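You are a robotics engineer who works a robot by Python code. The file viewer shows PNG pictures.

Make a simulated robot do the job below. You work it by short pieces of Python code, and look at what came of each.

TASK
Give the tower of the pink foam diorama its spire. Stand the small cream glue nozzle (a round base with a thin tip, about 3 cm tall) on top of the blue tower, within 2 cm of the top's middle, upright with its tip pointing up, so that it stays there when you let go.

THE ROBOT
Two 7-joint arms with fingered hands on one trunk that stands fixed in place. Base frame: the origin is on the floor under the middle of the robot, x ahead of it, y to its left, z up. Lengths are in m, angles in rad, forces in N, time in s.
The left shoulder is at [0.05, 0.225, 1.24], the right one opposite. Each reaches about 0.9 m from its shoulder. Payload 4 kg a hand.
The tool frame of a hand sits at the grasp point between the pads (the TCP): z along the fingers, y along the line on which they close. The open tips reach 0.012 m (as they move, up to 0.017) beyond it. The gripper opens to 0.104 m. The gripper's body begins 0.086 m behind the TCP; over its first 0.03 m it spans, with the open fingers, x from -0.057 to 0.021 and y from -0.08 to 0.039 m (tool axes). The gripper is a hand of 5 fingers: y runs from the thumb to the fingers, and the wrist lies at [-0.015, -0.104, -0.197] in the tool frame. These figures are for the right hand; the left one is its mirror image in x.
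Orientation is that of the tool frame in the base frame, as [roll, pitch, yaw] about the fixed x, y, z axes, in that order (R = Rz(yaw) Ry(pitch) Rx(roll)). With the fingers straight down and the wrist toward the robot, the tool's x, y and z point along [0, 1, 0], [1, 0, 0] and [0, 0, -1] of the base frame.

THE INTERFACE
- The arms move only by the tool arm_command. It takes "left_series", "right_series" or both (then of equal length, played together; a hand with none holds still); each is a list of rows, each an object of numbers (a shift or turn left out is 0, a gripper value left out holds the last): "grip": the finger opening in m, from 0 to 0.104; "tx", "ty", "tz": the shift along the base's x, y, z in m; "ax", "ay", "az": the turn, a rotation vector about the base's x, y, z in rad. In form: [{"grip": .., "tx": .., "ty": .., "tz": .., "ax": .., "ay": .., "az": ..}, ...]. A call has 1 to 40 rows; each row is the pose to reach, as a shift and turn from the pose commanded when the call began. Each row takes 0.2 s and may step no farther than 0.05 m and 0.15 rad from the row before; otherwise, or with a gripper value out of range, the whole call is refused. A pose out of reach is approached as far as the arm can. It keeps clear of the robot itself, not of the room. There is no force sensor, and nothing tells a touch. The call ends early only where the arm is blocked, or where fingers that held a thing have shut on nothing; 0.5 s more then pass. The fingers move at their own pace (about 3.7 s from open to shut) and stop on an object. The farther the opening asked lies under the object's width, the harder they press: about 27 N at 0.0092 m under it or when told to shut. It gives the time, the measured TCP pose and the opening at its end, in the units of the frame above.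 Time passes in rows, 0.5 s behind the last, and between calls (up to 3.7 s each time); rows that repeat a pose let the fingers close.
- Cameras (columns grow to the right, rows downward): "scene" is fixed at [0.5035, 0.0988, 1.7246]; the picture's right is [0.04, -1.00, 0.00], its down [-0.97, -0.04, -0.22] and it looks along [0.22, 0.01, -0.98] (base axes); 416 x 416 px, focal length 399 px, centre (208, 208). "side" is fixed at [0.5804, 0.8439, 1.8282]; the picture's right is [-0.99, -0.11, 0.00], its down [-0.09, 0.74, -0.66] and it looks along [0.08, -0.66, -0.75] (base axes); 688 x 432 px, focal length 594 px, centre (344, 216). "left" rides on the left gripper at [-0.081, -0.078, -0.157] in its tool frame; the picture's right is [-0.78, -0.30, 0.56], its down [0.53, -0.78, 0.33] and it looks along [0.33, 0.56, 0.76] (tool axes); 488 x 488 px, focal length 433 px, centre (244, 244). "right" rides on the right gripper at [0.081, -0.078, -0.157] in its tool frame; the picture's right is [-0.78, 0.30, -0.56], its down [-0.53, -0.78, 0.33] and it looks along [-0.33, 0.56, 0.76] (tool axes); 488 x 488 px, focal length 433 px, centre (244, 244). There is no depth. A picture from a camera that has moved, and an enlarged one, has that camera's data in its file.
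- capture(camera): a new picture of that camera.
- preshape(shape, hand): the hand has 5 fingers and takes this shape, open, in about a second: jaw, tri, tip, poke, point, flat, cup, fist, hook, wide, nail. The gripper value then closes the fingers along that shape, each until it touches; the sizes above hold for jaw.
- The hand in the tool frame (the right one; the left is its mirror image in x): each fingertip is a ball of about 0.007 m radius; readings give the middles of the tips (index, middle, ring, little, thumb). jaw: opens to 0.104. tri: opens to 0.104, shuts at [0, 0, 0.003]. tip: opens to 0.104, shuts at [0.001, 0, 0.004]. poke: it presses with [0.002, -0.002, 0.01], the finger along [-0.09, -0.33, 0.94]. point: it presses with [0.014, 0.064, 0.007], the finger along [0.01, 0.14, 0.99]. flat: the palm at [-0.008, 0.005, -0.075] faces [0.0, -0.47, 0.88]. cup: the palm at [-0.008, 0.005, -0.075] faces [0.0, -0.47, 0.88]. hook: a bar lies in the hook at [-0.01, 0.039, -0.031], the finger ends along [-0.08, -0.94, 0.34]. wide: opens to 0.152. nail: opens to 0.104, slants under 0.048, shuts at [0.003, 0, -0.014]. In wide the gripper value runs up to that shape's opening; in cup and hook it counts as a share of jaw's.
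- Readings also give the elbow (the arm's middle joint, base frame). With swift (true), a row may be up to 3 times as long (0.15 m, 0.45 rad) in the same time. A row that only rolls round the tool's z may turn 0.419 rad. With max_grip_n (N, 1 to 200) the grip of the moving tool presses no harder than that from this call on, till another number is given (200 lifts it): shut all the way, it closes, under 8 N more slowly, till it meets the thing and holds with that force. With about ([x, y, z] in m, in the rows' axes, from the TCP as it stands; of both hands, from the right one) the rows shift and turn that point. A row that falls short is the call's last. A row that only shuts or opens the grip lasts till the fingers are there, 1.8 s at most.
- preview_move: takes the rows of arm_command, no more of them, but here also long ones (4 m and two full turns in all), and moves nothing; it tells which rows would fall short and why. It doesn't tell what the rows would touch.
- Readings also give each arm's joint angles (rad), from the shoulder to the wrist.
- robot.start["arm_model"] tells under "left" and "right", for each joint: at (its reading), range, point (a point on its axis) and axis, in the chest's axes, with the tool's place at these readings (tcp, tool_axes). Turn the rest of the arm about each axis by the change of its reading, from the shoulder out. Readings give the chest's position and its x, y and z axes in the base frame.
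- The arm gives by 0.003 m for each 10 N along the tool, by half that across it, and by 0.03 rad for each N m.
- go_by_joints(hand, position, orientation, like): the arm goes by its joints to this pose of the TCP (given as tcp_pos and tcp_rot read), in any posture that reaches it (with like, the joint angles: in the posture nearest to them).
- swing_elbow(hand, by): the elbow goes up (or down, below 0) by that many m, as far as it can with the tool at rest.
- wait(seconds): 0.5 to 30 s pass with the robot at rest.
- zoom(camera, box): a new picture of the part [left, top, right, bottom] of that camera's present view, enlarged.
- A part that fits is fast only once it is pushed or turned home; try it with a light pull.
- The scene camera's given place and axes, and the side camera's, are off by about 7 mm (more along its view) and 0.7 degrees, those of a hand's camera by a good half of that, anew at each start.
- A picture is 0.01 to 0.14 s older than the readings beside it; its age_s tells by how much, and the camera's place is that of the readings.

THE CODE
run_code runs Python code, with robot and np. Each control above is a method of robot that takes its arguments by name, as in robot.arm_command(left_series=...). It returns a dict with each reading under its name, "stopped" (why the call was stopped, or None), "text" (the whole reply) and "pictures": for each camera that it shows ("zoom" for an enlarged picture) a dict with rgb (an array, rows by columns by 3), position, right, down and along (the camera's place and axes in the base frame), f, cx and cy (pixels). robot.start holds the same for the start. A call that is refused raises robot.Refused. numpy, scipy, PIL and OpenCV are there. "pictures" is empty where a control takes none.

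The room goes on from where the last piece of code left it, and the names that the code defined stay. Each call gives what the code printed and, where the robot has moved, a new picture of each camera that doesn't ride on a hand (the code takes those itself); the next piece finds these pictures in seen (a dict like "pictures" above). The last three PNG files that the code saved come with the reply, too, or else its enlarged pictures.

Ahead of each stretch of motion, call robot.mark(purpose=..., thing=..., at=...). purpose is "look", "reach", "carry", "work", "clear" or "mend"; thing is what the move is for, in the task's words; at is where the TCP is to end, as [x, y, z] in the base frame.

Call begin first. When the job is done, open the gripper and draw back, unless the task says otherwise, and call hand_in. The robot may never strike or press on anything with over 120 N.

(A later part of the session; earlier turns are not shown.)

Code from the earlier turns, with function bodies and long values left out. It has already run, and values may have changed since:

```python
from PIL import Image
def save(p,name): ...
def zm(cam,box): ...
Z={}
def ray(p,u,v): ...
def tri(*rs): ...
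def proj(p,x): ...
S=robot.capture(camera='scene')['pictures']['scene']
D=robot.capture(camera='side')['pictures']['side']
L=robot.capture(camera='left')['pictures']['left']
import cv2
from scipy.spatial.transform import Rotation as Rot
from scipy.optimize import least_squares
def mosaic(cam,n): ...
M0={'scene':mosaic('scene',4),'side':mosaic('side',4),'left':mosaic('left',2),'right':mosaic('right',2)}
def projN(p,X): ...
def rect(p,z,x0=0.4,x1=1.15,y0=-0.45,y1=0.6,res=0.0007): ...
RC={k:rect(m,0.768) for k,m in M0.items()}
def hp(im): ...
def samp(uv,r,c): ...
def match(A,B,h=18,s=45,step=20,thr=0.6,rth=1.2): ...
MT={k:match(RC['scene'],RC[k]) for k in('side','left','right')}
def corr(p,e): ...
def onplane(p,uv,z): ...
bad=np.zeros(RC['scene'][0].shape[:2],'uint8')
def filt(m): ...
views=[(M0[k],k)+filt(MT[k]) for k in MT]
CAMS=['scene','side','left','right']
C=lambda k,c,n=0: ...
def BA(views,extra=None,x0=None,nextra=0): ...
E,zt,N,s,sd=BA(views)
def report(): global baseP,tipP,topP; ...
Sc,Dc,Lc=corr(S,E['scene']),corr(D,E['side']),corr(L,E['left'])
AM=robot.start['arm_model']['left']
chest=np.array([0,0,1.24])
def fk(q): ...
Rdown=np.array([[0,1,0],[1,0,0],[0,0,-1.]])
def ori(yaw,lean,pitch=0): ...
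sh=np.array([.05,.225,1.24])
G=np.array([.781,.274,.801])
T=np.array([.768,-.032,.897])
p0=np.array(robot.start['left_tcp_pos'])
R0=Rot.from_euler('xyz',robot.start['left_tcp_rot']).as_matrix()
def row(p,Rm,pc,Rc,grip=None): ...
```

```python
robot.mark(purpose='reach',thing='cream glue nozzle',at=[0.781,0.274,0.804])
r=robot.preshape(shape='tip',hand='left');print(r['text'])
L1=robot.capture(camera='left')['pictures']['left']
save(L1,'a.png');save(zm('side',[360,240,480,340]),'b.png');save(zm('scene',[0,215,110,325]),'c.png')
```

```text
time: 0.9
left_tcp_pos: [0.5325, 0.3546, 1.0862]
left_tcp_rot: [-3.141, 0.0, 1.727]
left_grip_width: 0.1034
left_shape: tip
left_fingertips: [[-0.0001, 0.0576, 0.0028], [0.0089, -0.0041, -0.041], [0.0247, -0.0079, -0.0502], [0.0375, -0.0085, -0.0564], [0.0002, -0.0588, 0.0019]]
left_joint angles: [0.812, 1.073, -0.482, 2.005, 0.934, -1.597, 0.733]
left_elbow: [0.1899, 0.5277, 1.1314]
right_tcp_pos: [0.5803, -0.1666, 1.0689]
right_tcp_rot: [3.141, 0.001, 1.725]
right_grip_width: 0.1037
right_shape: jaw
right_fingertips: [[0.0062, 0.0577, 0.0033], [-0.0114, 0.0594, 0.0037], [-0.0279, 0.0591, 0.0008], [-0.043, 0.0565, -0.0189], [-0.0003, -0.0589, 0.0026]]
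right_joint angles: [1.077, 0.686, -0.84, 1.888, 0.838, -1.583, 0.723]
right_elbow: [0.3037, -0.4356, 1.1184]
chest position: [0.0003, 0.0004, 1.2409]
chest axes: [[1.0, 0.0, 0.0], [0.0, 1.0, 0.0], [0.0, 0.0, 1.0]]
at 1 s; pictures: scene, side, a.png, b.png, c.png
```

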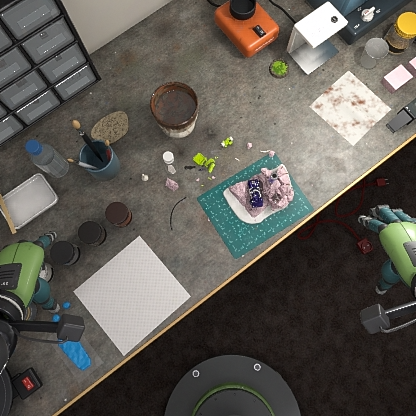

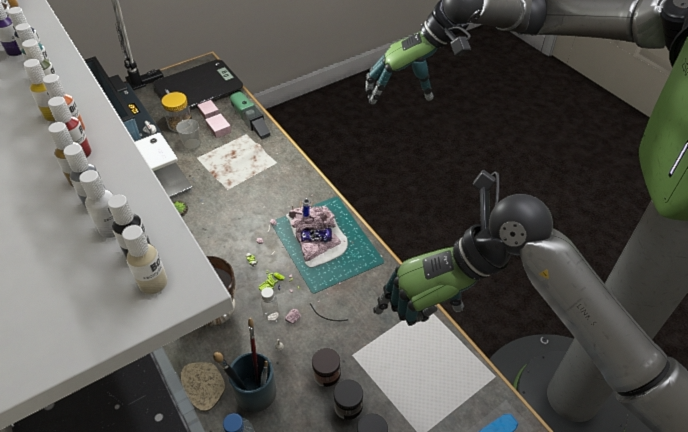

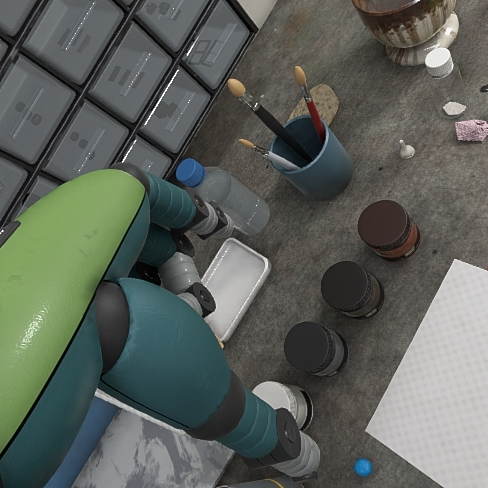

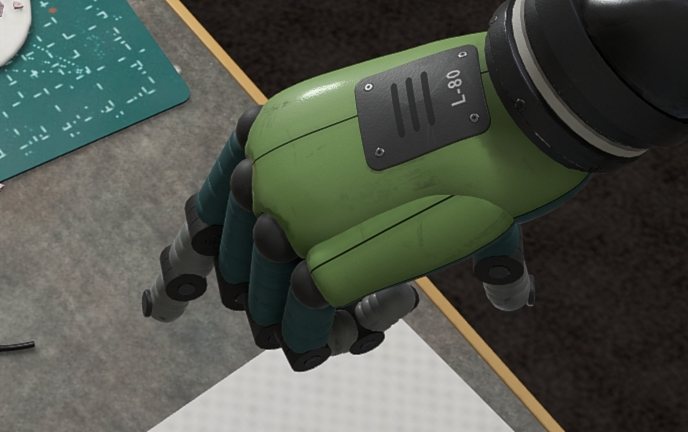

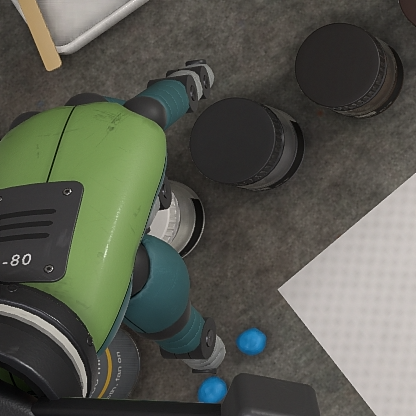

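```python
def handpts(w):
    segs=[((0,w/2+.007,.003),(-.008,w/2+.035,-.035),.011),((-.008,w/2+.035,-.035),(-.011,.03,-.08),.013),
    ((0,-w/2-.007,.002),(-.005,-.04,-.05),.011),((-.005,-.04,-.05),(-.004,-.04,-.1),.02)]
    for x in (.01,.03,.047):
        segs+= [((x,.03,-.08),(x,.035,-.036),.012),((x,.035,-.036),(x,-.005,-.036),.011)]
    for x in (-.005,.018,.04): segs+=[((x,.02,-.09),(x,-.05,-.135),.02)]
    segs+=[((.015,-.06,-.145),(.015,-.104,-.197),.045),((-.081,-.078,-.157),(-.09,-.095,-.18),.03)]
    P=[];Rr=[]
    for a,b,r in segs:
        P.append(np.linspace(a,b,8));Rr+= [r]*8
    return np.vstack(P),np.array(Rr)
def cyl(P,c,r,top):
    dr=np.linalg.norm(P[:,:2]-c,axis=1)-r;dz=P[:,2]-top
    return np.where((dr>0)&(dz>0),np.hypot(dr,dz),np.maximum(dr,dz))
def seg(P,a,b,r):
    a=np.array(a);b=np.array(b);t=np.clip((P-a)@(b-a)/((b-a)@(b-a)),0,1)
    return np.linalg.norm(P-a-t[:,None]*(b-a),axis=1)-r
print('white brush',tri(ray(Sc,203/3,481/3),ray(Dc,533/2,722/2),ray(Lc,239,140)))
def clear(p,Rm,w):
    P,r=handpts(w);P=p+P@Rm.T
    return np.array([(d-r).min() for d in (cyl(P,[.8094,.2083],.018,.868),cyl(P,[.805,.375],.04,.865),cyl(P,[.68,.323],.028,.832),seg(P,[.8057,.3243,.96],[.803,.372,.79],.005))])
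for yaw in (-15,-25,-35):
    for lean in (15,20,25):
        print(yaw,lean,clear(G+[0,0,.003],ori(yaw,lean),.03),clear(G+[-.015,-.003,.04],ori(yaw,lean),.03),clear(G+[-.04,-.005,.09],ori(yaw,lean),.03),round(np.linalg.norm(G+ori(yaw,lean)@[.015,-.104,-.197]-sh),3))
```

```text
white brush (array([0.7614, 0.4003, 0.9628]), [np.float64(0.001078219113975762), np.float64(0.0008303971401343264), np.float64(0.0003175623069006306)])
-15 15 [-0.0009  0.0167  0.0357  0.0285] [0.0033 0.0304 0.0409 0.0256] [0.0427 0.0711 0.0556 0.0235] 0.669
-15 20 [-0.0068  0.0209  0.037   0.0337] [0.0003 0.0356 0.0409 0.0307] [0.0416 0.0709 0.0556 0.0267] 0.665
-15 25 [-0.0117  0.0254  0.0384  0.0374] [-0.0024  0.0407  0.0408  0.0344] [0.0403 0.0707 0.0556 0.0303] 0.663
-25 15 [-0.004   0.0165  0.0305  0.0289] [-0.003   0.0306  0.0394  0.0287] [0.0414 0.0748 0.0547 0.0285] 0.67
-25 20 [-0.0079  0.0206  0.031   0.0334] [-0.0056  0.0358  0.0395  0.0329] [0.0407 0.0746 0.0547 0.0319] 0.664
-25 25 [-0.0111  0.025   0.0316  0.037 ] [-0.008   0.0409  0.0395  0.0366] [0.0397 0.0744 0.0547 0.0356] 0.659
-35 15 [-0.0078  0.018   0.0269  0.0277] [-0.0057  0.0308  0.0388  0.0293] [0.0413 0.0761 0.0542 0.034 ] 0.676
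-35 20 [-0.0103  0.0217  0.0263  0.034 ] [-0.0074  0.0359  0.0386  0.0328] [0.0409 0.076  0.0543 0.0375] 0.667
-35 25 [-0.0125  0.0257  0.0259  0.0373] [-0.0088  0.0409  0.0384  0.0365] [0.0404 0.0759 0.0543 0.0414] 0.659
at 1 s; pictures: none, as the robot has not moved
```

```python
Z['dh']=zm('side',[355,30,455,110]);Z['sh']=zm('scene',[346,195,416,265]);Z['rh']=zm('right',[245,140,405,300])
Z['lh']=zm('left',[90,140,250,300]);Z['lv']=zm('left',[400,40,488,128])
Image.fromarray(np.hstack([cv2.resize(Z['sh']['rgb'],(488,488)),Z['rh']['rgb']]).astype('uint8')).save('a.png')
Image.fromarray(np.hstack([Z['lh']['rgb'],Z['lv']['rgb']]).astype('uint8')).save('b.png')
```

```text
at 1 s; pictures: a.png, b.png
```

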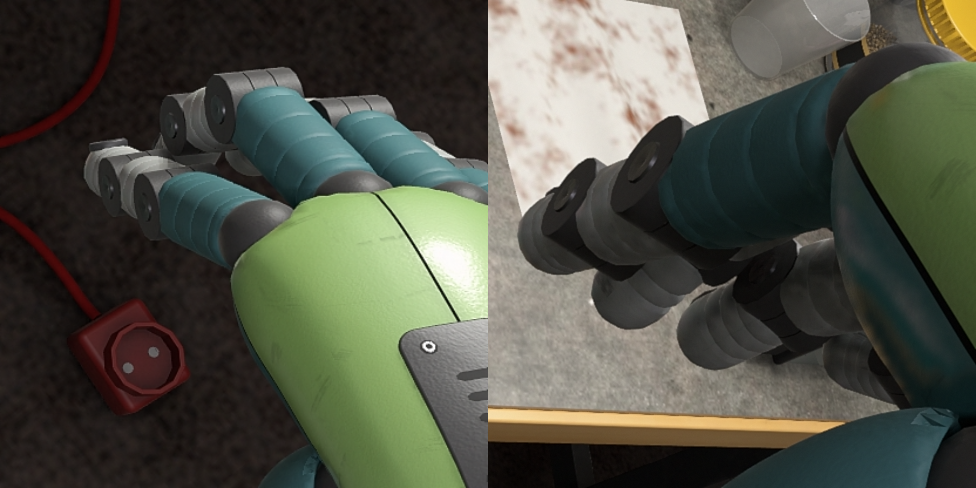

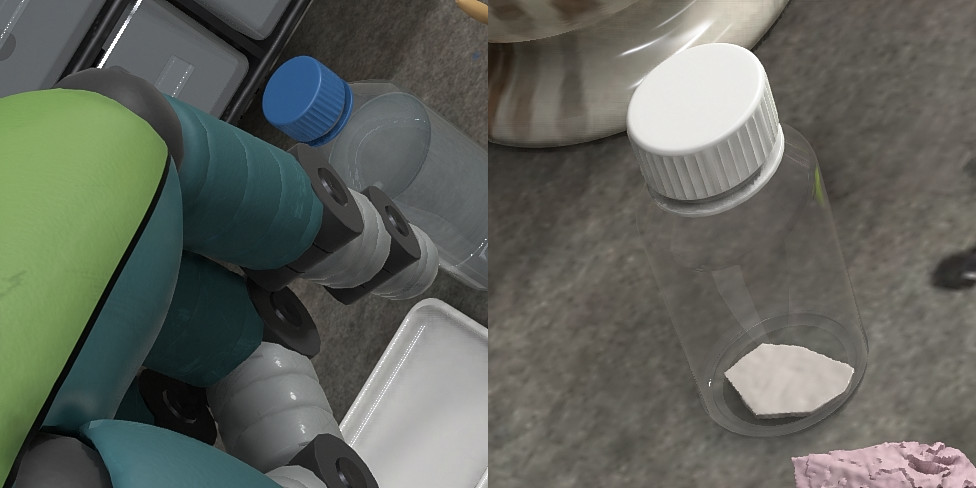

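```python
pr=np.array(robot.start['right_tcp_pos']);Rr0=Rot.from_euler('xyz',robot.start['right_tcp_rot']).as_matrix()
k=416/488
for n,a,b,c in [('PIP hub',(213,312),(146,208),(650-488,166)),('DIP hub',(188,362),(109,188),(574-488,196)),('MCP',(258,203),(260,236),(905-488,122))]:
    x,e=tri(ray(C('dh','side'),*a),ray(C('sh','scene'),b[0]*k,b[1]*k),ray(C('rh','right',N[2]),*c))
    print(n,Rr0.T@(x-pr),np.array(e))
# fingertip projection check
for t in (robot.start['right_fingertips'][0],robot.start['right_fingertips'][4]):
    x=pr+Rr0@np.array(t);print(proj(C('dh','side'),x),proj(C('sh','scene'),x)/k,proj(C('rh','right'),x)+[488,0])
q=C('lv','left');d=(np.array([.8094,.2083,.85])-q['position'])@q['along'];print('vial dia',195*d/q['f'],'cap',148*d/q['f'])
x=p0+R0@np.array([0,.0585,.003]);print(proj(C('lh','left'),x),proj(Z['lh'],x))
```

```text
PIP hub [ 0.0156  0.0449 -0.0354] [0.0006 0.0008 0.0004]
DIP hub [ 0.0138  0.0534 -0.012 ] [0.0003 0.0006 0.0005]
MCP [ 0.0107  0.0302 -0.0783] [0.001  0.0005 0.0007]
[174.6588 382.5773] [115.582  176.3417] [555.8735 240.3556]
[476.2193 360.9141] [243.9193 661.1838] [334.9544 998.0913]
vial dia 0.036719123146574384 cap 0.02786887295227184
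[400.1983 259.3916] [388.5571 258.5513]
at 1 s; pictures: none, as the robot has not moved
```

```python
Z['dl']=zm('side',[360,240,480,340])
def toolx(q,uv,xx):
    o,d=ray(q,*uv);o=R0.T@(o-p0);d=R0.T@d;return o+d*(xx-o[0])/d[0]
print('little PIP',toolx(C('dl','side'),(311,360),.053),'DIP',toolx(C('dl','side'),(366,343),.048),'MCP',toolx(C('dl','side'),(318,282),.047))
print('ring PIP',toolx(C('dl','side'),(275,338),.036),'MCP',toolx(C('dl','side'),(278,235),.029))
print('mid PIP',toolx(C('dl','side'),(240,298),.018),toolx(C('lh','left'),(288,305),.001),'DIP',toolx(C('lh','left'),(349,470),.001))
def handpts(w):
    py=(w/2+.007+.03)/2+.012
    segs=[((0,w/2+.007,.003),(-.006,py,-.035),.0095),((-.006,py,-.035),(-.011,.03,-.078),.0125),
    ((0,-w/2-.007,.002),(-.005,-.04,-.05),.011),((-.005,-.04,-.05),(-.004,-.04,-.1),.02)]
    for x,y,z in ((.01,.03,-.078),(.029,.027,-.082),(.046,.02,-.088)):
        segs+= [((x,y,z),(x,y,z+.046),.012),((x,y,z+.046),(x,-.005,z+.046),.011)]
    for x in (-.005,.018,.04): segs+=[((x,.015,-.09),(x,-.05,-.135),.02)]
    segs+=[((.015,-.06,-.145),(.015,-.104,-.197),.045),((-.081,-.078,-.157),(-.09,-.095,-.18),.028)]
    P=[];Rr=[]
    for a,b,r in segs:
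        P.append(np.linspace(a,b,8));Rr+= [r]*8
    return np.vstack(P),np.array(Rr)
j2=onplane(Sc,np.array([[271,699],[187,760]])/3,.831);print(j2)
def clear(p,Rm,w):
    P,r=handpts(w);P=p+P@Rm.T
    return np.array([(d-r).min() for d in (np.minimum(cyl(P,[.8094,.2083],.0145,.868),cyl(P,[.8094,.2083],.0185,.848)),cyl(P,[.805,.375],.04,.865),np.minimum(cyl(P,[.68,.323],.028,.832),cyl(P,j2[0,:2],.028,.832)),np.minimum(seg(P,[.8057,.3243,.96],[.803,.372,.79],.005),seg(P,[.7614,.4003,.9628],[.803,.372,.79],.005)))])
for lean in (10,15,30,35,40,45,50):
    for yaw in (10,0,-15,-45,-60,-75,-85):
        d=np.linalg.norm(G+ori(yaw,lean)@[.015,-.104,-.197]-sh)
        if d<.679: print(yaw,lean,clear(G+[0,0,.003],ori(yaw,lean),.024),round(d,3))
```

```text
little PIP [ 0.053   0.019  -0.0439] DIP [ 0.048   0.0012 -0.0443] MCP [ 0.047   0.0189 -0.0788]
ring PIP [ 0.036   0.0274 -0.03  ] MCP [ 0.029   0.029  -0.0781]
mid PIP [ 0.018   0.0365 -0.0262] [ 0.001   0.0327 -0.0342] DIP [ 0.001   0.0057 -0.0309]
[[0.6318 0.3807 0.831 ]
 [0.5834 0.4396 0.831 ]]
10 10 [0.022  0.0091 0.0494 0.0169] 0.677
0 10 [0.0165 0.0111 0.0428 0.0178] 0.673
-15 10 [0.0097 0.0148 0.0343 0.0202] 0.673
0 15 [0.0096 0.0156 0.0453 0.0253] 0.673
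-15 15 [0.0039 0.0192 0.0357 0.0285] 0.669
-15 30 [-0.0107  0.0339  0.0399  0.0439] 0.662
-45 30 [-0.0007  0.0343  0.0206  0.0439] 0.654
-60 30 [0.0065 0.0368 0.017  0.046 ] 0.666
-15 35 [-0.0124  0.0392  0.0414  0.0486] 0.662
-45 35 [-0.0009  0.0387  0.0195  0.0479] 0.647
-60 35 [0.0074 0.039  0.0145 0.049 ] 0.656
-75 35 [0.014  0.0359 0.0146 0.0511] 0.675
-15 40 [-0.015   0.0445  0.043   0.0535] 0.663
-45 40 [-0.001   0.043   0.0187  0.0523] 0.641
-60 40 [0.0084 0.0389 0.0121 0.0524] 0.648
-75 40 [0.0149 0.0358 0.0102 0.0533] 0.666
-15 45 [-0.017   0.05    0.0445  0.0586] 0.665
-45 45 [-0.0008  0.0429  0.0183  0.0569] 0.637
-60 45 [0.0093 0.0388 0.0097 0.0562] 0.641
-75 45 [0.016  0.0358 0.0055 0.0559] 0.658
-85 45 [0.0189 0.0325 0.0061 0.0553] 0.675
-15 50 [-0.0184  0.0525  0.0462  0.0638] 0.669
-45 50 [-0.0007  0.0428  0.0182  0.0617] 0.634
-60 50 [0.0102 0.0387 0.0078 0.0603] 0.636
-75 50 [0.0174 0.0357 0.0009 0.0589] 0.652
-85 50 [ 0.0212  0.0341 -0.0009  0.058 ] 0.669
at 1 s; pictures: 071_zoom.png
```

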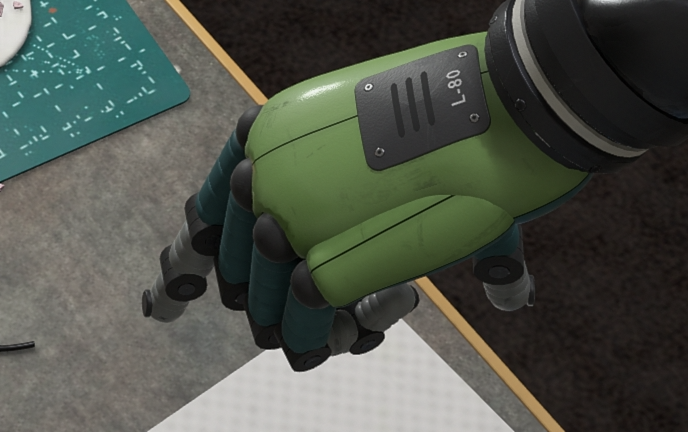

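```python
pc,Rc=p0.copy(),R0.copy()
def ease(t): return t*t*(3-2*t)
def bez(P,t):
    P=[np.array(p,float) for p in P]
    while len(P)>1:P=[a*(1-t)+b*t for a,b in zip(P[:-1],P[1:])]
    return P[0]
def path(ctrl,Rg,n,rotfrac=1.0):
    rv=Rot.from_matrix(Rg@Rc.T).as_rotvec();out=[]
    for i in range(1,n+1):
        t=i/n
        out.append((bez([pc]+list(ctrl),ease(t)),Rot.from_rotvec(rv*ease(min(1,t/rotfrac))).as_matrix()@Rc))
    return out
def rows(P,grip=None): return [row(p,Rm,pc,Rc,grip) for p,Rm in P]
def go(P,grip=None,**kw):
    global pc,Rc,last
    last=robot.arm_command(left_series=rows(P,grip),**kw)
    pc,Rc=P[-1][0].copy(),P[-1][1].copy()
    print('stopped',last['stopped']);print('\n'.join(l for l in last['text'].split('\n') if not l.startswith(('right','chest'))))
    print('cmd',pc,Rot.from_matrix(Rc).as_euler('xyz'))
    return last
Rg=ori(-70,35)
pinch=np.array([-.001,0,.0035])
G=np.array([.781,.2742,.801])-Rg@pinch
P1=G+[-.028,-.004,.045]
PA=path([[.64,.28,1.0],P1+[-.04,-.005,.06],P1],Rg,20,.85)
for p,Rm in PA: print(p,clear(p,Rm,.03),round(np.linalg.norm(p+Rm@[.015,-.104,-.197]-sh),3))
print(G,clear(G,Rg,.024))
print(robot.preview_move(left_series=rows(PA+[(G,Rg),(G+[-.04,0,.12],Rg),(T+[0,0,.03],ori(-65,35)),(T,ori(-65,35))],.024))['text'])
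```

```text
[0.5349 0.353  1.0843] [0.3412 0.2914 0.2451 0.2262] 0.402
[0.5415 0.3485 1.0789] [0.3313 0.2833 0.2392 0.219 ] 0.405
[0.5518 0.3417 1.0704] [0.3161 0.271  0.2302 0.2082] 0.41
[0.565  0.3332 1.0592] [0.2964 0.2553 0.219  0.195 ] 0.416
[0.5804 0.3238 1.0456] [0.2735 0.2372 0.2061 0.1808] 0.426
[0.5973 0.3142 1.0301] [0.2482 0.2178 0.1906 0.1669] 0.438
[0.615  0.3048 1.0131] [0.2217 0.1978 0.1723 0.1548] 0.452
[0.633  0.2962 0.9951] [0.1949 0.1781 0.1528 0.1392] 0.468
[0.6506 0.2886 0.9766] [0.1684 0.1594 0.1313 0.1272] 0.486
[0.6675 0.2823 0.958 ] [0.1432 0.1423 0.1114 0.1105] 0.505
[0.6833 0.2774 0.9399] [0.1199 0.1268 0.0932 0.0942] 0.524
[0.6976 0.2737 0.9226] [0.099  0.1077 0.0764 0.0824] 0.543
[0.7104 0.2713 0.9067] [0.0813 0.0913 0.0615 0.075 ] 0.56
[0.7215 0.2698 0.8922] [0.067  0.0781 0.0497 0.0679] 0.577
[0.7308 0.2691 0.8797] [0.0566 0.0681 0.0418 0.0634] 0.591
[0.7384 0.2689 0.8691] [0.0489 0.0614 0.0376 0.0604] 0.602
[0.7442 0.2691 0.8607] [0.0423 0.0572 0.0358 0.058 ] 0.611
[0.7484 0.2694 0.8546] [0.0383 0.0544 0.0343 0.0562] 0.617
[0.751  0.2697 0.8508] [0.0363 0.0527 0.0332 0.0552] 0.621
[0.7519 0.2698 0.8494] [0.0357 0.0521 0.033  0.0549] 0.622
[0.7799 0.2738 0.8044] [0.0139 0.0374 0.0134 0.0506]
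every row is in reach
left fingertips at the last pose, as now bent (base frame): [[0.793, -0.083, 0.895], [0.75, -0.035, 0.937], [0.756, -0.028, 0.953], [0.762, -0.024, 0.965], [0.743, 0.023, 0.896]]
at 1 s; pictures: scene, side
```

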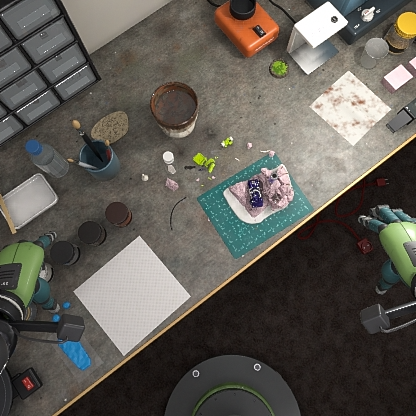

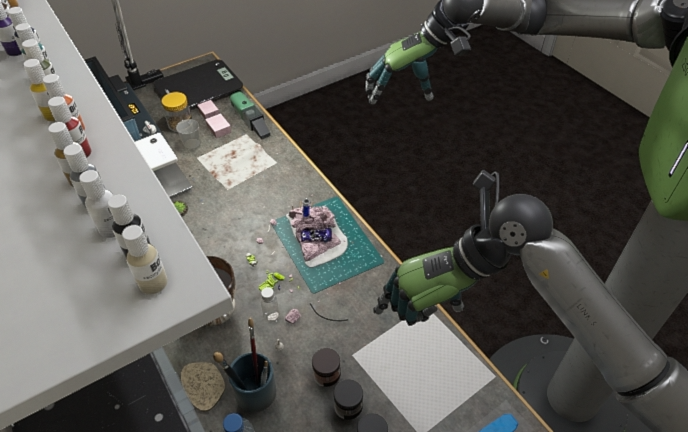

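```python
robot.mark(purpose='reach',thing='cream glue nozzle',at=G.tolist())
r1=go(PA,0.02)
LM1=mosaic('left',2)
save(LM1,'a.png')
Z['d1']=zm('side',[240,280,360,360]);save(Z['d1'],'b.png')
```

```text
stopped None
time: 5.3
left_tcp_pos: [0.7501, 0.2712, 0.8497]
left_tcp_rot: [3.139, -0.61, 0.348]
left_grip_width: 0.0198
left_shape: tip
left_fingertips: [[0.0006, 0.0163, 0.0044], [0.0093, -0.0043, -0.0467], [0.0243, -0.0075, -0.0563], [0.0356, -0.0078, -0.0617], [0.0, -0.0182, 0.0032]]
left_joint angles: [0.904, 0.552, -0.871, 0.962, 1.353, -0.693, -1.401]
left_elbow: [0.2994, 0.3967, 1.0626]
left joints allow a turn about the tool's z of: [0.873, -1.571]
cmd [0.7519 0.2698 0.8494] [ 3.1416 -0.6109  0.3491]
at 5 s; pictures: scene, side, a.png, b.png
```

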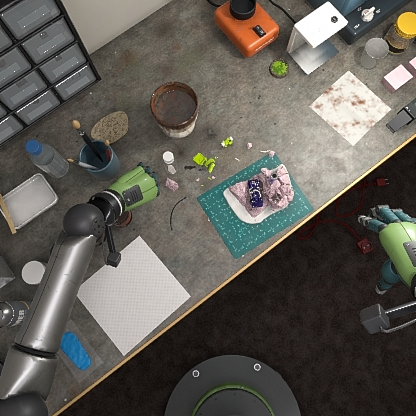

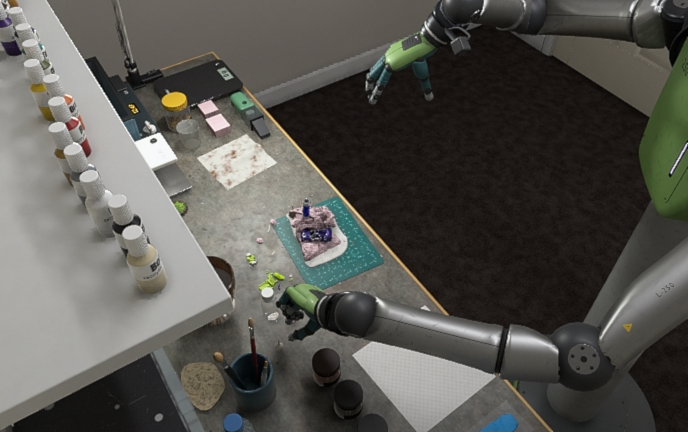

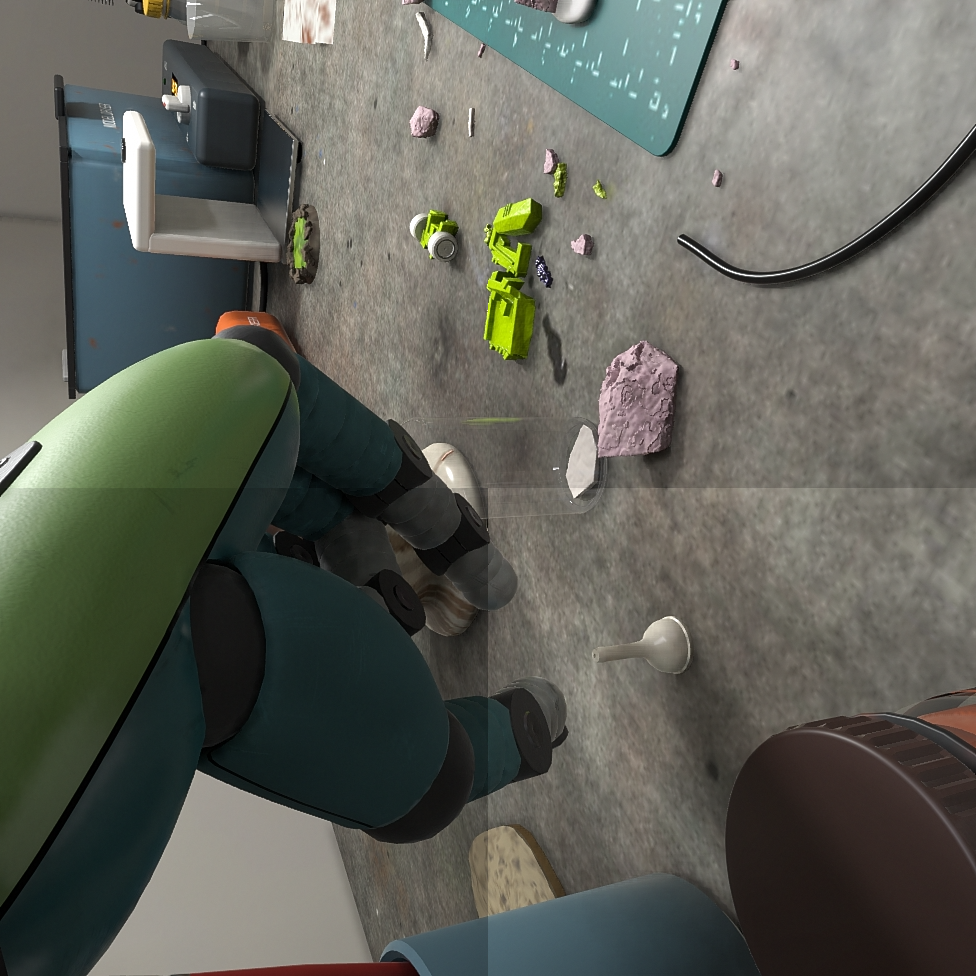

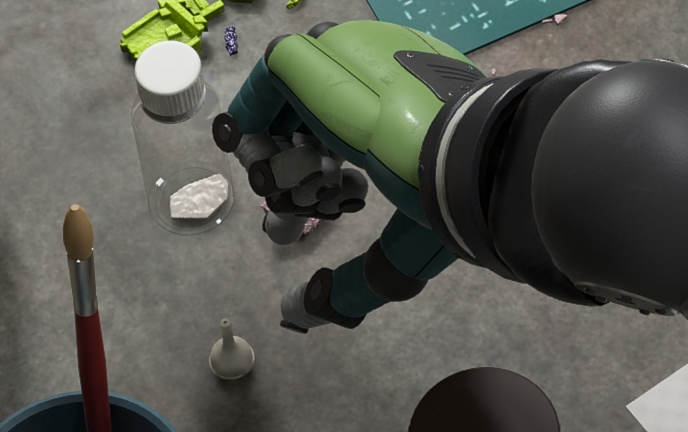

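```python
RS=rect(corr(M0['scene'],E['scene']),zt)
def badmask():
    m=np.zeros(RS[0].shape[:2],'uint8')
    for poly in ([(472,700),(690,920),(455,1150),(240,920)],[(1218,35),(1395,213),(1225,390),(1040,215)],[(645,583),(940,380),(1095,610),(805,815)]):
        X=np.array([[1.15-r*.0007,.6-c*.0007,.768] for c,r in poly])
        X=onplane(corr(M0['scene'],E['scene']),projN(M0['scene'],X),zt)
        cv2.fillPoly(m,[np.stack([(.6-X[:,1])/.0007,(1.15-X[:,0])/.0007],1).astype(int)],1)
    return m
bad=badmask()
def rectfront(q,z):
    im,uv=rect(q,z)
    xs=np.arange(1.15,.4,-.0007);ys=np.arange(.6,-.45,-.0007)
    X=np.stack(list(np.meshgrid(xs,ys,indexing='ij'))+[np.full((len(xs),len(ys)),z)],-1)
    im[((X-q['position'])@q['along'])<0.02]=0
    return im,uv
m=match(RS,rectfront(corr(LM1,E['left']),zt))
views=views[:3]+[(LM1,'left')+filt(m)]
E,zt,N,s,sd=BA(views)
print(E,zt,N,np.sqrt(np.mean(s.fun**2)),sd[:25]);report()
print(fk(r1['left_joint angles'])[0])
Z['l1']=zm('left',[210,255,360,405]);Z['d1']=zm('side',[268,312,316,356])
def br(im,g=0.6): return (255*(im/255.)**g).astype('uint8')
def overlay(q,pts,sc=2,g=0.6):
    im=cv2.resize(br(q['rgb'],g),None,fx=sc,fy=sc,interpolation=cv2.INTER_CUBIC)
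    for x,r,col in pts:
        u=proj(q,x)*sc-0.5;d=(x-q['position'])@q['along']
        cv2.circle(im,(int(u[0]*16),int(u[1]*16)),int(r*q['f']/d*sc*16),col,1,cv2.LINE_AA,4)
        cv2.circle(im,(int(u[0]*16),int(u[1]*16)),20,col,-1,cv2.LINE_AA,4)
    return im
def pose(r): return np.array(r['left_tcp_pos']),Rot.from_euler('xyz',r['left_tcp_rot']).as_matrix()
def tips(r):
    p,Rm=pose(r);return [p+Rm@np.array(r['left_fingertips'][i]) for i in (0,4)]
pts=[(t,.007,(255,0,0)) for t in tips(r1)]+[(tipP,.002,(0,255,0)),(baseP,.0083,(0,255,0))]
print(tips(r1))
Image.fromarray(overlay(C('l1','left',N[3]),pts)).save('a.png');Image.fromarray(overlay(C('d1','side'),pts)).save('b.png')
```

```text
369 328 rms [0.162  0.1699]
{'scene': array([ 0.0012, -0.0026, -0.006 , -0.0091, -0.0093,  0.0057]), 'side': array([-0.0022, -0.0008,  0.0068, -0.0005, -0.0013,  0.0076]), 'left': array([-0.0015, -0.0003, -0.0066, -0.0054,  0.0008, -0.0007]), 'right': array([-0.0034,  0.0034,  0.0029,  0.002 , -0.0031, -0.0013])} 0.7798011312515839 [[-0.     -0.      0.     -0.     -0.      0.    ]
 [-0.0001 -0.0001 -0.0001 -0.0005  0.0006 -0.0008]
 [-0.0002  0.0002  0.      0.0001 -0.0002 -0.0001]
 [-0.      0.0001 -0.      0.0001 -0.0005  0.0008]] 0.3132093779616443 [0.0009 0.0009 0.0022 0.0006 0.0006 0.0016 0.0014 0.001  0.0024 0.0004 0.0011 0.0013 0.0013 0.0006 0.0016 0.0014 0.0008 0.0012 0.001  0.001  0.002
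 0.0013 0.0012 0.0016 0.002 ]
tip [0.7799 0.274  0.8076] base [0.78   0.274  0.7812] top [ 0.767  -0.0324  0.8753] [0.0001 0.0001 0.0001 0.0001 0.     0.0001 0.0001 0.0001 0.0001]
[0.7509 0.2698 0.8496]
[array([0.7585, 0.2569, 0.8465]), array([0.7456, 0.2889, 0.847 ])]
at 5 s; pictures: a.png, b.png
```

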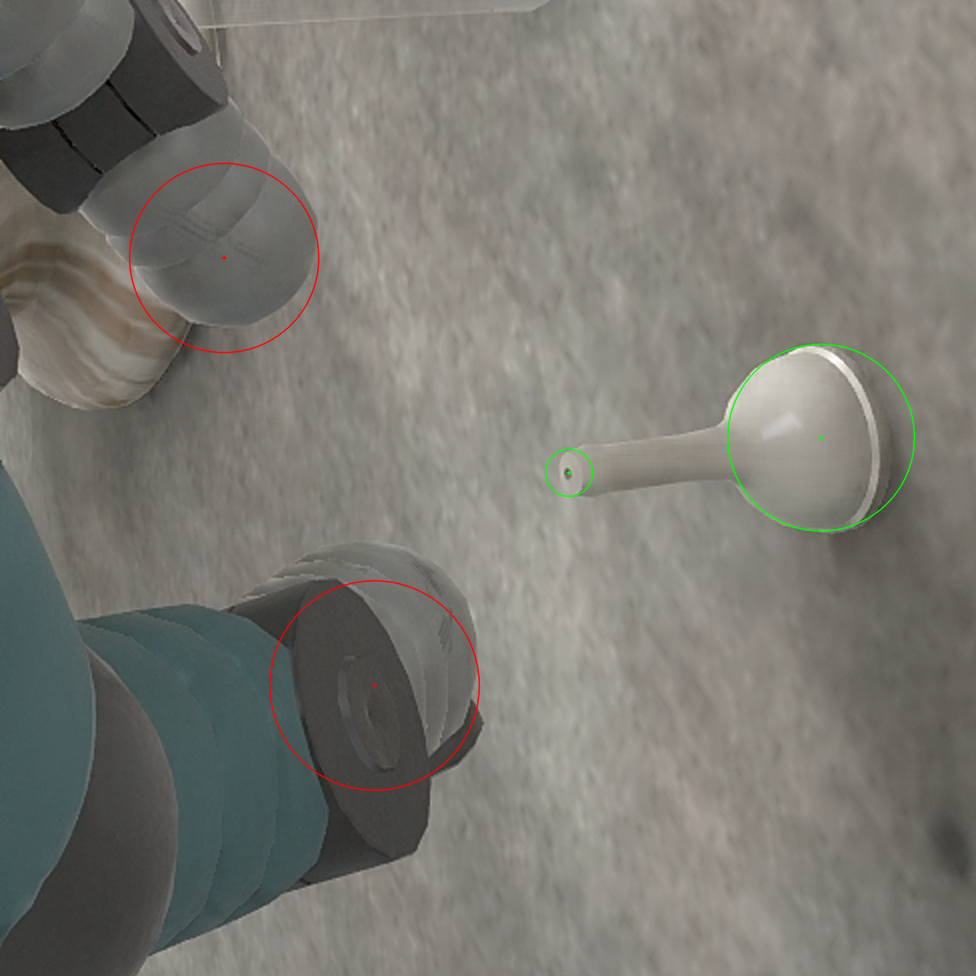

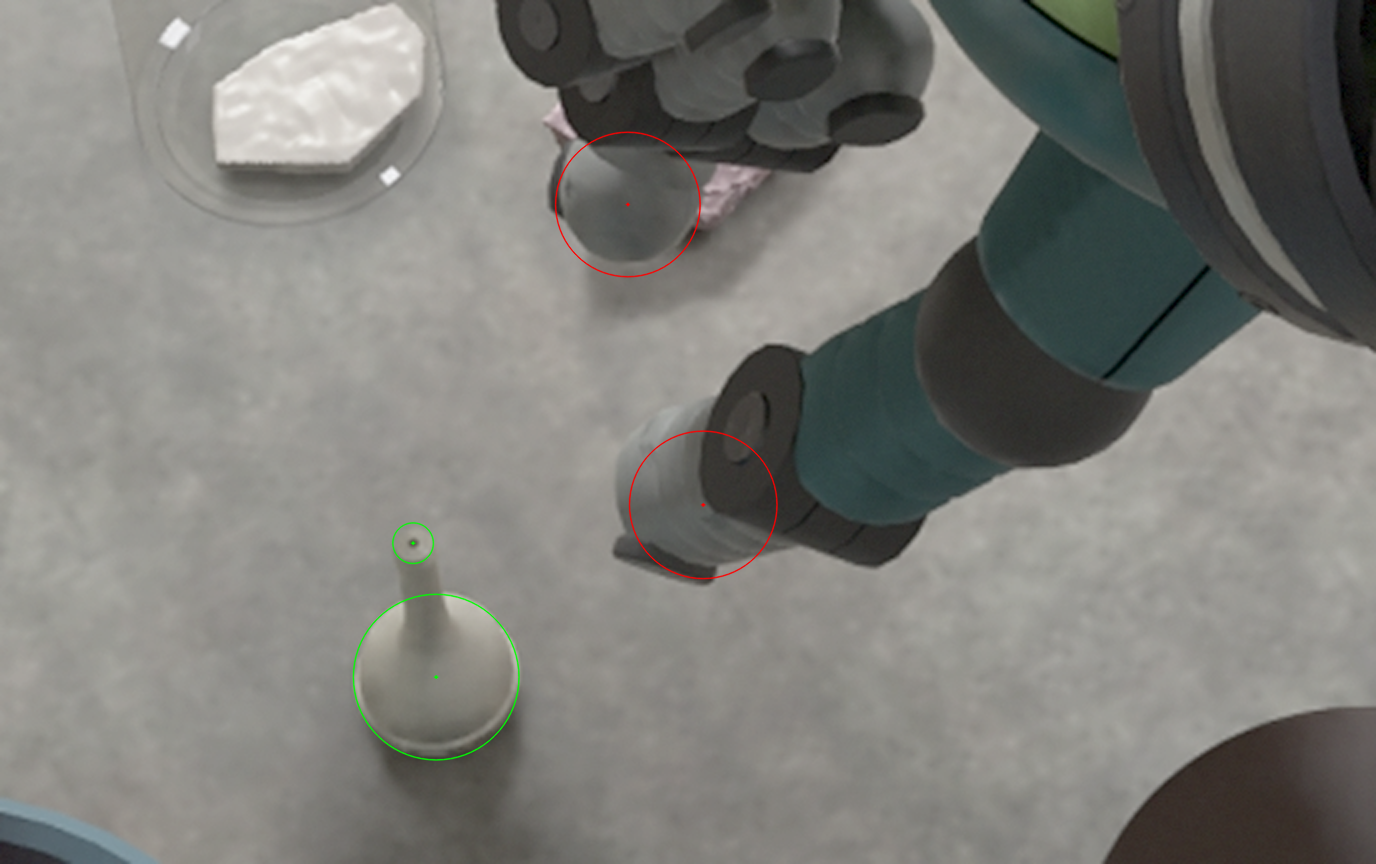

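```python
ql,qd=C('l1','left',N[3]),C('d1','side')
ix,e=tri(ray(ql,235/2,243/2),ray(qd,628/2,198/2));print(ix,np.array(e),84/2*((ix-ql['position'])@ql['along'])/ql['f'],66/2*((ix-qd['position'])@qd['along'])/qd['f'])
th,e=tri(ray(ql,368/2,650/2),ray(qd,693/2,483/2));print(th,np.array(e),108/2*((th-ql['position'])@ql['along'])/ql['f'],78/2*((th-qd['position'])@qd['along'])/qd['f'])
print('in cmd tool frame',Rc.T@(ix-pc),Rc.T@(th-pc))
F0=ori(-70,0)*[1,1,-1]
print('level frame',F0.T@(ix-pc),F0.T@(th-pc))
print('readings level',[F0.T@Rc@np.array(r1['left_fingertips'][i]) for i in (0,4)])
for h in (0,.002,.01,.012,.014,.02): print(h,proj(ql,np.array([.78,.274,zt+h]))*2)
z=zm('left',[225,325,300,400]);z2=zm('left',[205,245,280,320])
Image.fromarray(np.hstack([br(z['rgb']),br(z2['rgb'])])).save('a.png')
```

```text
[0.7588 0.2557 0.8453] [0.0002 0.0002] 0.006243652447595597 0.006398752951632688
[0.7471 0.2865 0.8464] [0.0001 0.0001] 0.007298472294924405 0.007414858374224046
in cmd tool frame [-0.001   0.0156  0.0043] [-0.0008 -0.0173  0.0032]
level frame [ 0.0016  0.0156 -0.0041] [ 0.0012 -0.0173 -0.0031]
readings level [array([ 0.003 ,  0.0163, -0.0033]), array([ 0.0018, -0.0182, -0.0026])]
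0 [833.5094 436.5177]
0.002 [815.3363 439.0361]
0.01 [741.3669 449.2865]
0.012 [722.5485 451.8944]
0.014 [703.5969 454.5206]
0.02 [645.9287 462.5121]
at 5 s; pictures: a.png
```

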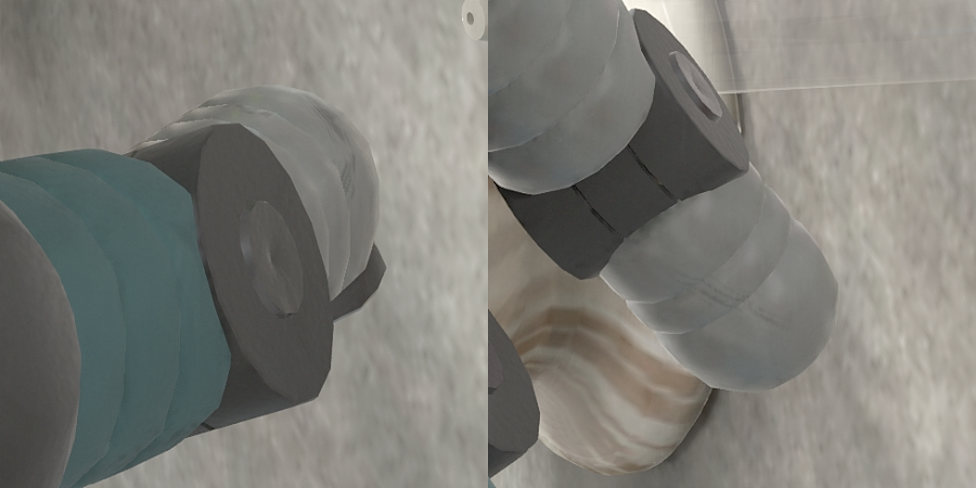

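```python
Rg=ori(-70,36,2.5)
pinch=np.array([-.001,-.0003,.0038])
G=np.array([.77995,.274,zt+.0205])-Rg@pinch
PB=path([G+[-.008,-.001,.018],G],Rg,8)
print([clear(p,Rm,.02) for p,Rm in PB[-3:]],np.linalg.norm(G+Rg@[.015,-.104,-.197]-sh))
pv=robot.preview_move(left_series=rows(PB,.016))['text'];print(pv)
assert pv.startswith('every row')
robot.mark(purpose='reach',thing='cream glue nozzle',at=G.tolist())
r2=go(PB,0.016)
LM2=mosaic('left',2)
Z['l2']=zm('left',[210,255,360,405]);Z['d2']=zm('side',[256,318,304,362])
pts=[(pc+Rc@pinch,.001,(255,0,0)),(tipP,.002,(0,255,0)),(baseP,.0083,(0,255,0))]
Image.fromarray(overlay(C('l2','left'),pts)).save('a.png');Image.fromarray(overlay(C('d2','side'),pts)).save('b.png')
```

```text
[array([0.0173, 0.0411, 0.0106, 0.0497]), array([0.0163, 0.0401, 0.0099, 0.0498]), array([0.0159, 0.0398, 0.0096, 0.0499])] 0.6632972514803772
every row is in reach
left fingertips at the last pose, as now bent (base frame): [[0.785, 0.26, 0.802], [0.757, 0.273, 0.847], [0.762, 0.279, 0.864], [0.767, 0.282, 0.875], [0.773, 0.291, 0.801]]
stopped None
time: 7.2
left_tcp_pos: [0.7767, 0.2732, 0.8054]
left_tcp_rot: [3.092, -0.627, 0.375]
left_grip_width: 0.0162
left_shape: tip
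left_fingertips: [[-0.0006, 0.0149, 0.0036], [0.0093, -0.0043, -0.0467], [0.0245, -0.0069, -0.0554], [0.0376, -0.008, -0.0623], [-0.0002, -0.0163, 0.0023]]
left_joint angles: [0.93, 0.384, -0.756, 0.592, 1.538, -0.656, -1.808]
left_elbow: [0.3234, 0.3417, 1.0562]
left joints allow a turn about the tool's z of: [0.349, -0.524]
cmd [0.7787 0.2734 0.804 ] [ 3.0877 -0.6276  0.3807]
at 7 s; pictures: scene, side, a.png, b.png
```

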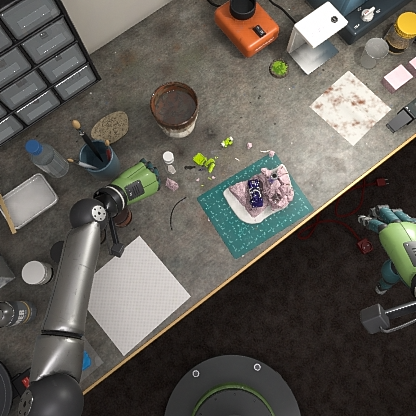

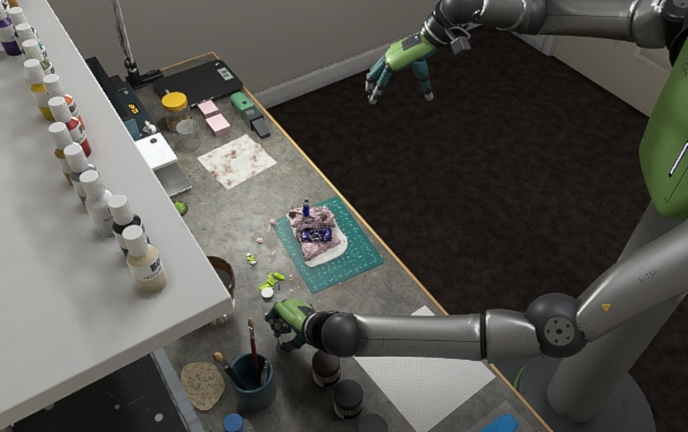

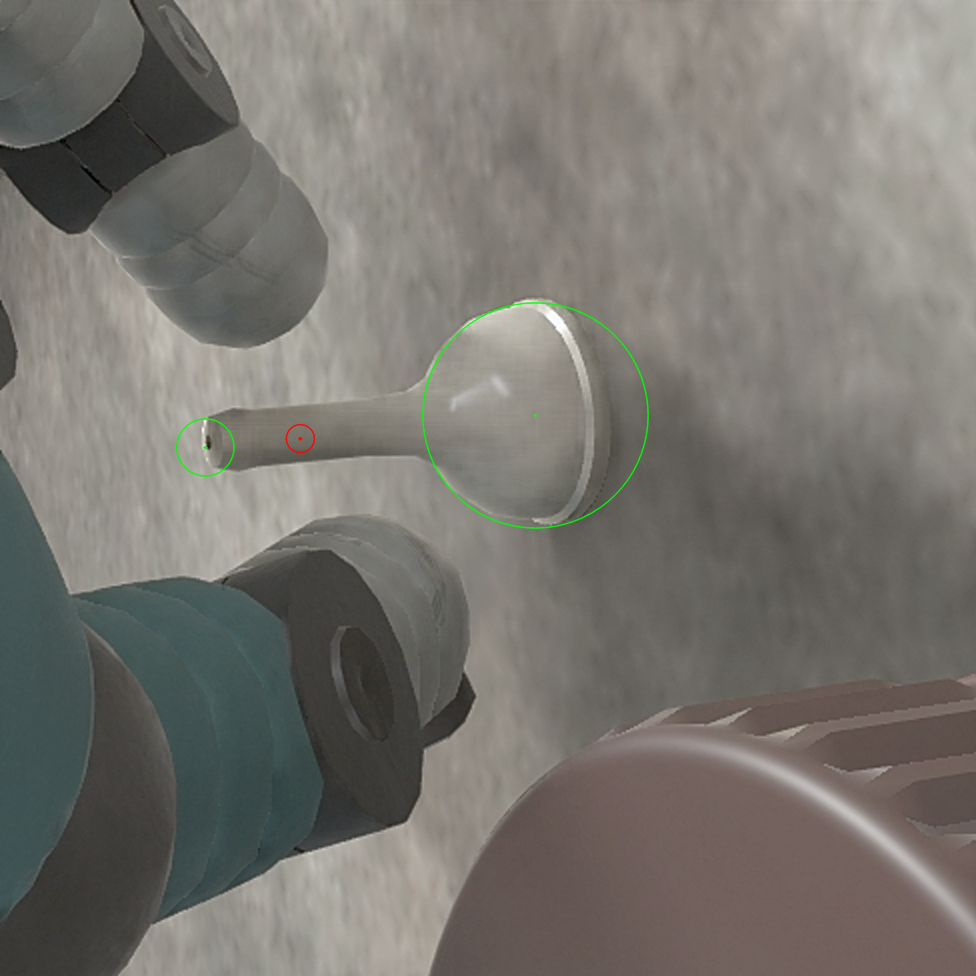

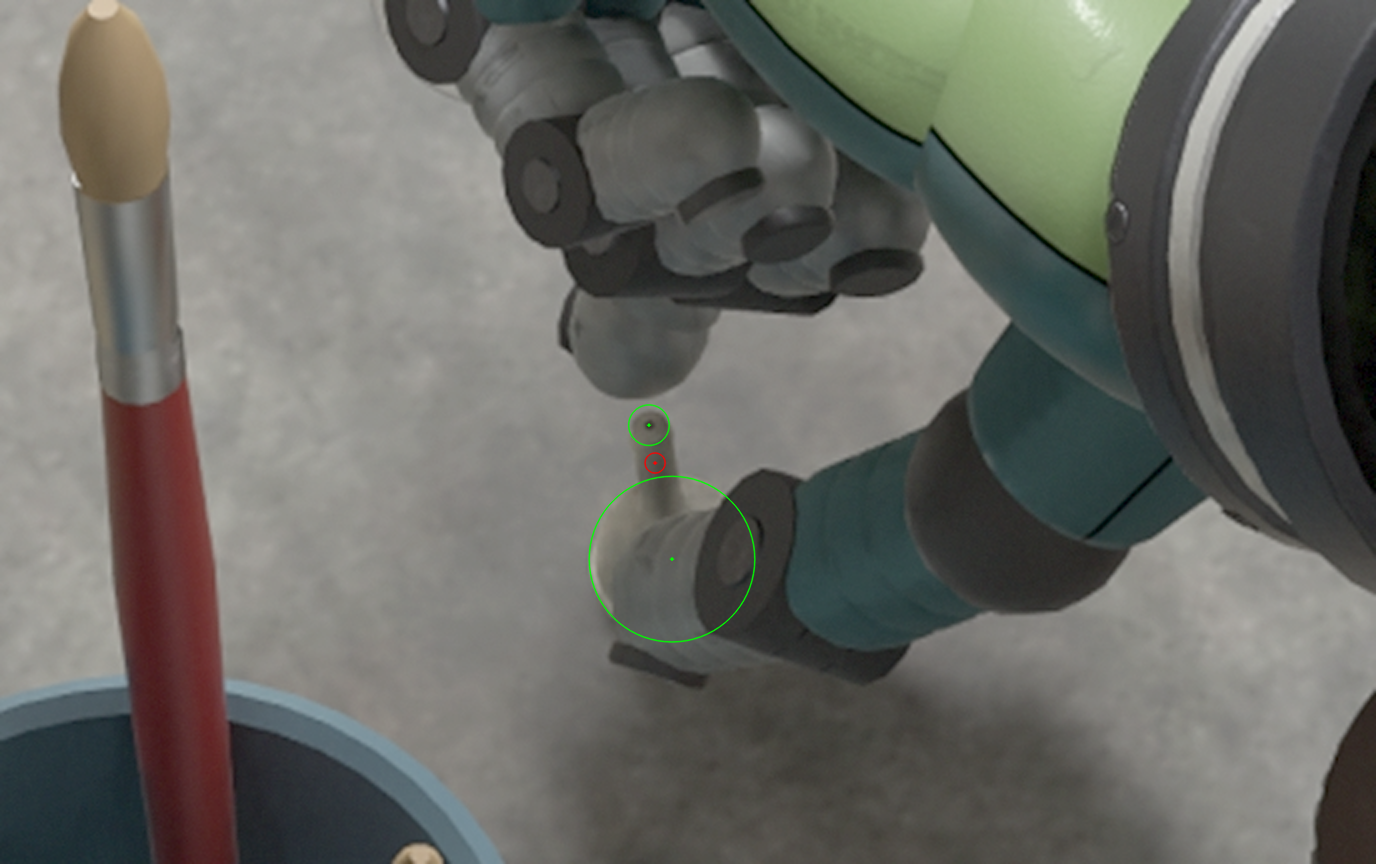

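```python
LM2=mosaic('left',2)
Z['l2']=zm('left',[210,255,360,405]);Z['d2']=zm('side',[256,318,304,362])
m=match(RS,rectfront(corr(LM2,E['left']),zt))
views=views[:4]+[(LM2,'left')+filt(m)]
E,zt,N,s,sd=BA(views)
print(E,zt,N);report()
ql,qd=C('l2','left',N[4]),C('d2','side')
ix,e=tri(ray(ql,243/2,264/2),ray(qd,638/2,333/2));print(ix,np.array(e))
th,e=tri(ray(ql,361/2,623/2),ray(qd,686/2,589/2));print(th,np.array(e))
print('level frame rel nozzle',F0.T@(ix-baseP),F0.T@(th-baseP))
pts=[(ix,.0063,(255,0,0)),(th,.0074,(255,0,0)),(tipP,.002,(0,255,0)),(baseP,.0083,(0,255,0))]
Image.fromarray(overlay(ql,pts)).save('a.png');Image.fromarray(overlay(qd,pts)).save('b.png')
```

```text
250 227 rms [0.1855 0.1866]
{'scene': array([ 0.0016, -0.0027, -0.0067, -0.0092, -0.0093,  0.0054]), 'side': array([-0.002 , -0.0009,  0.0058, -0.0004, -0.0016,  0.0073]), 'left': array([-0.0014, -0.0002, -0.0068, -0.0055,  0.001 , -0.0013]), 'right': array([-0.003 ,  0.0038,  0.003 ,  0.0022, -0.0032, -0.0015])} 0.7793277671853708 [[-0.     -0.      0.     -0.     -0.      0.    ]
 [-0.     -0.0001 -0.0001 -0.0006  0.0004 -0.0005]
 [-0.0002  0.0002  0.      0.0001 -0.0002 -0.0001]
 [ 0.0002 -0.0001  0.0003 -0.     -0.0006  0.0012]
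 [-0.0002  0.0002 -0.0004  0.0003  0.0003 -0.0007]]
tip [0.7801 0.2739 0.8072] base [0.7802 0.2739 0.7807] top [ 0.7673 -0.0328  0.8749] [0.0001 0.0001 0.0001 0.0001 0.     0.0001 0.0001 0.0001 0.0001]
[0.7843 0.2605 0.801 ] [0.0002 0.0002]
[0.7745 0.2878 0.8005] [0.0001 0.0001]
level frame rel nozzle [-0.0007  0.014   0.0203] [-0.0006 -0.015   0.0198]
at 7 s; pictures: a.png, b.png
```

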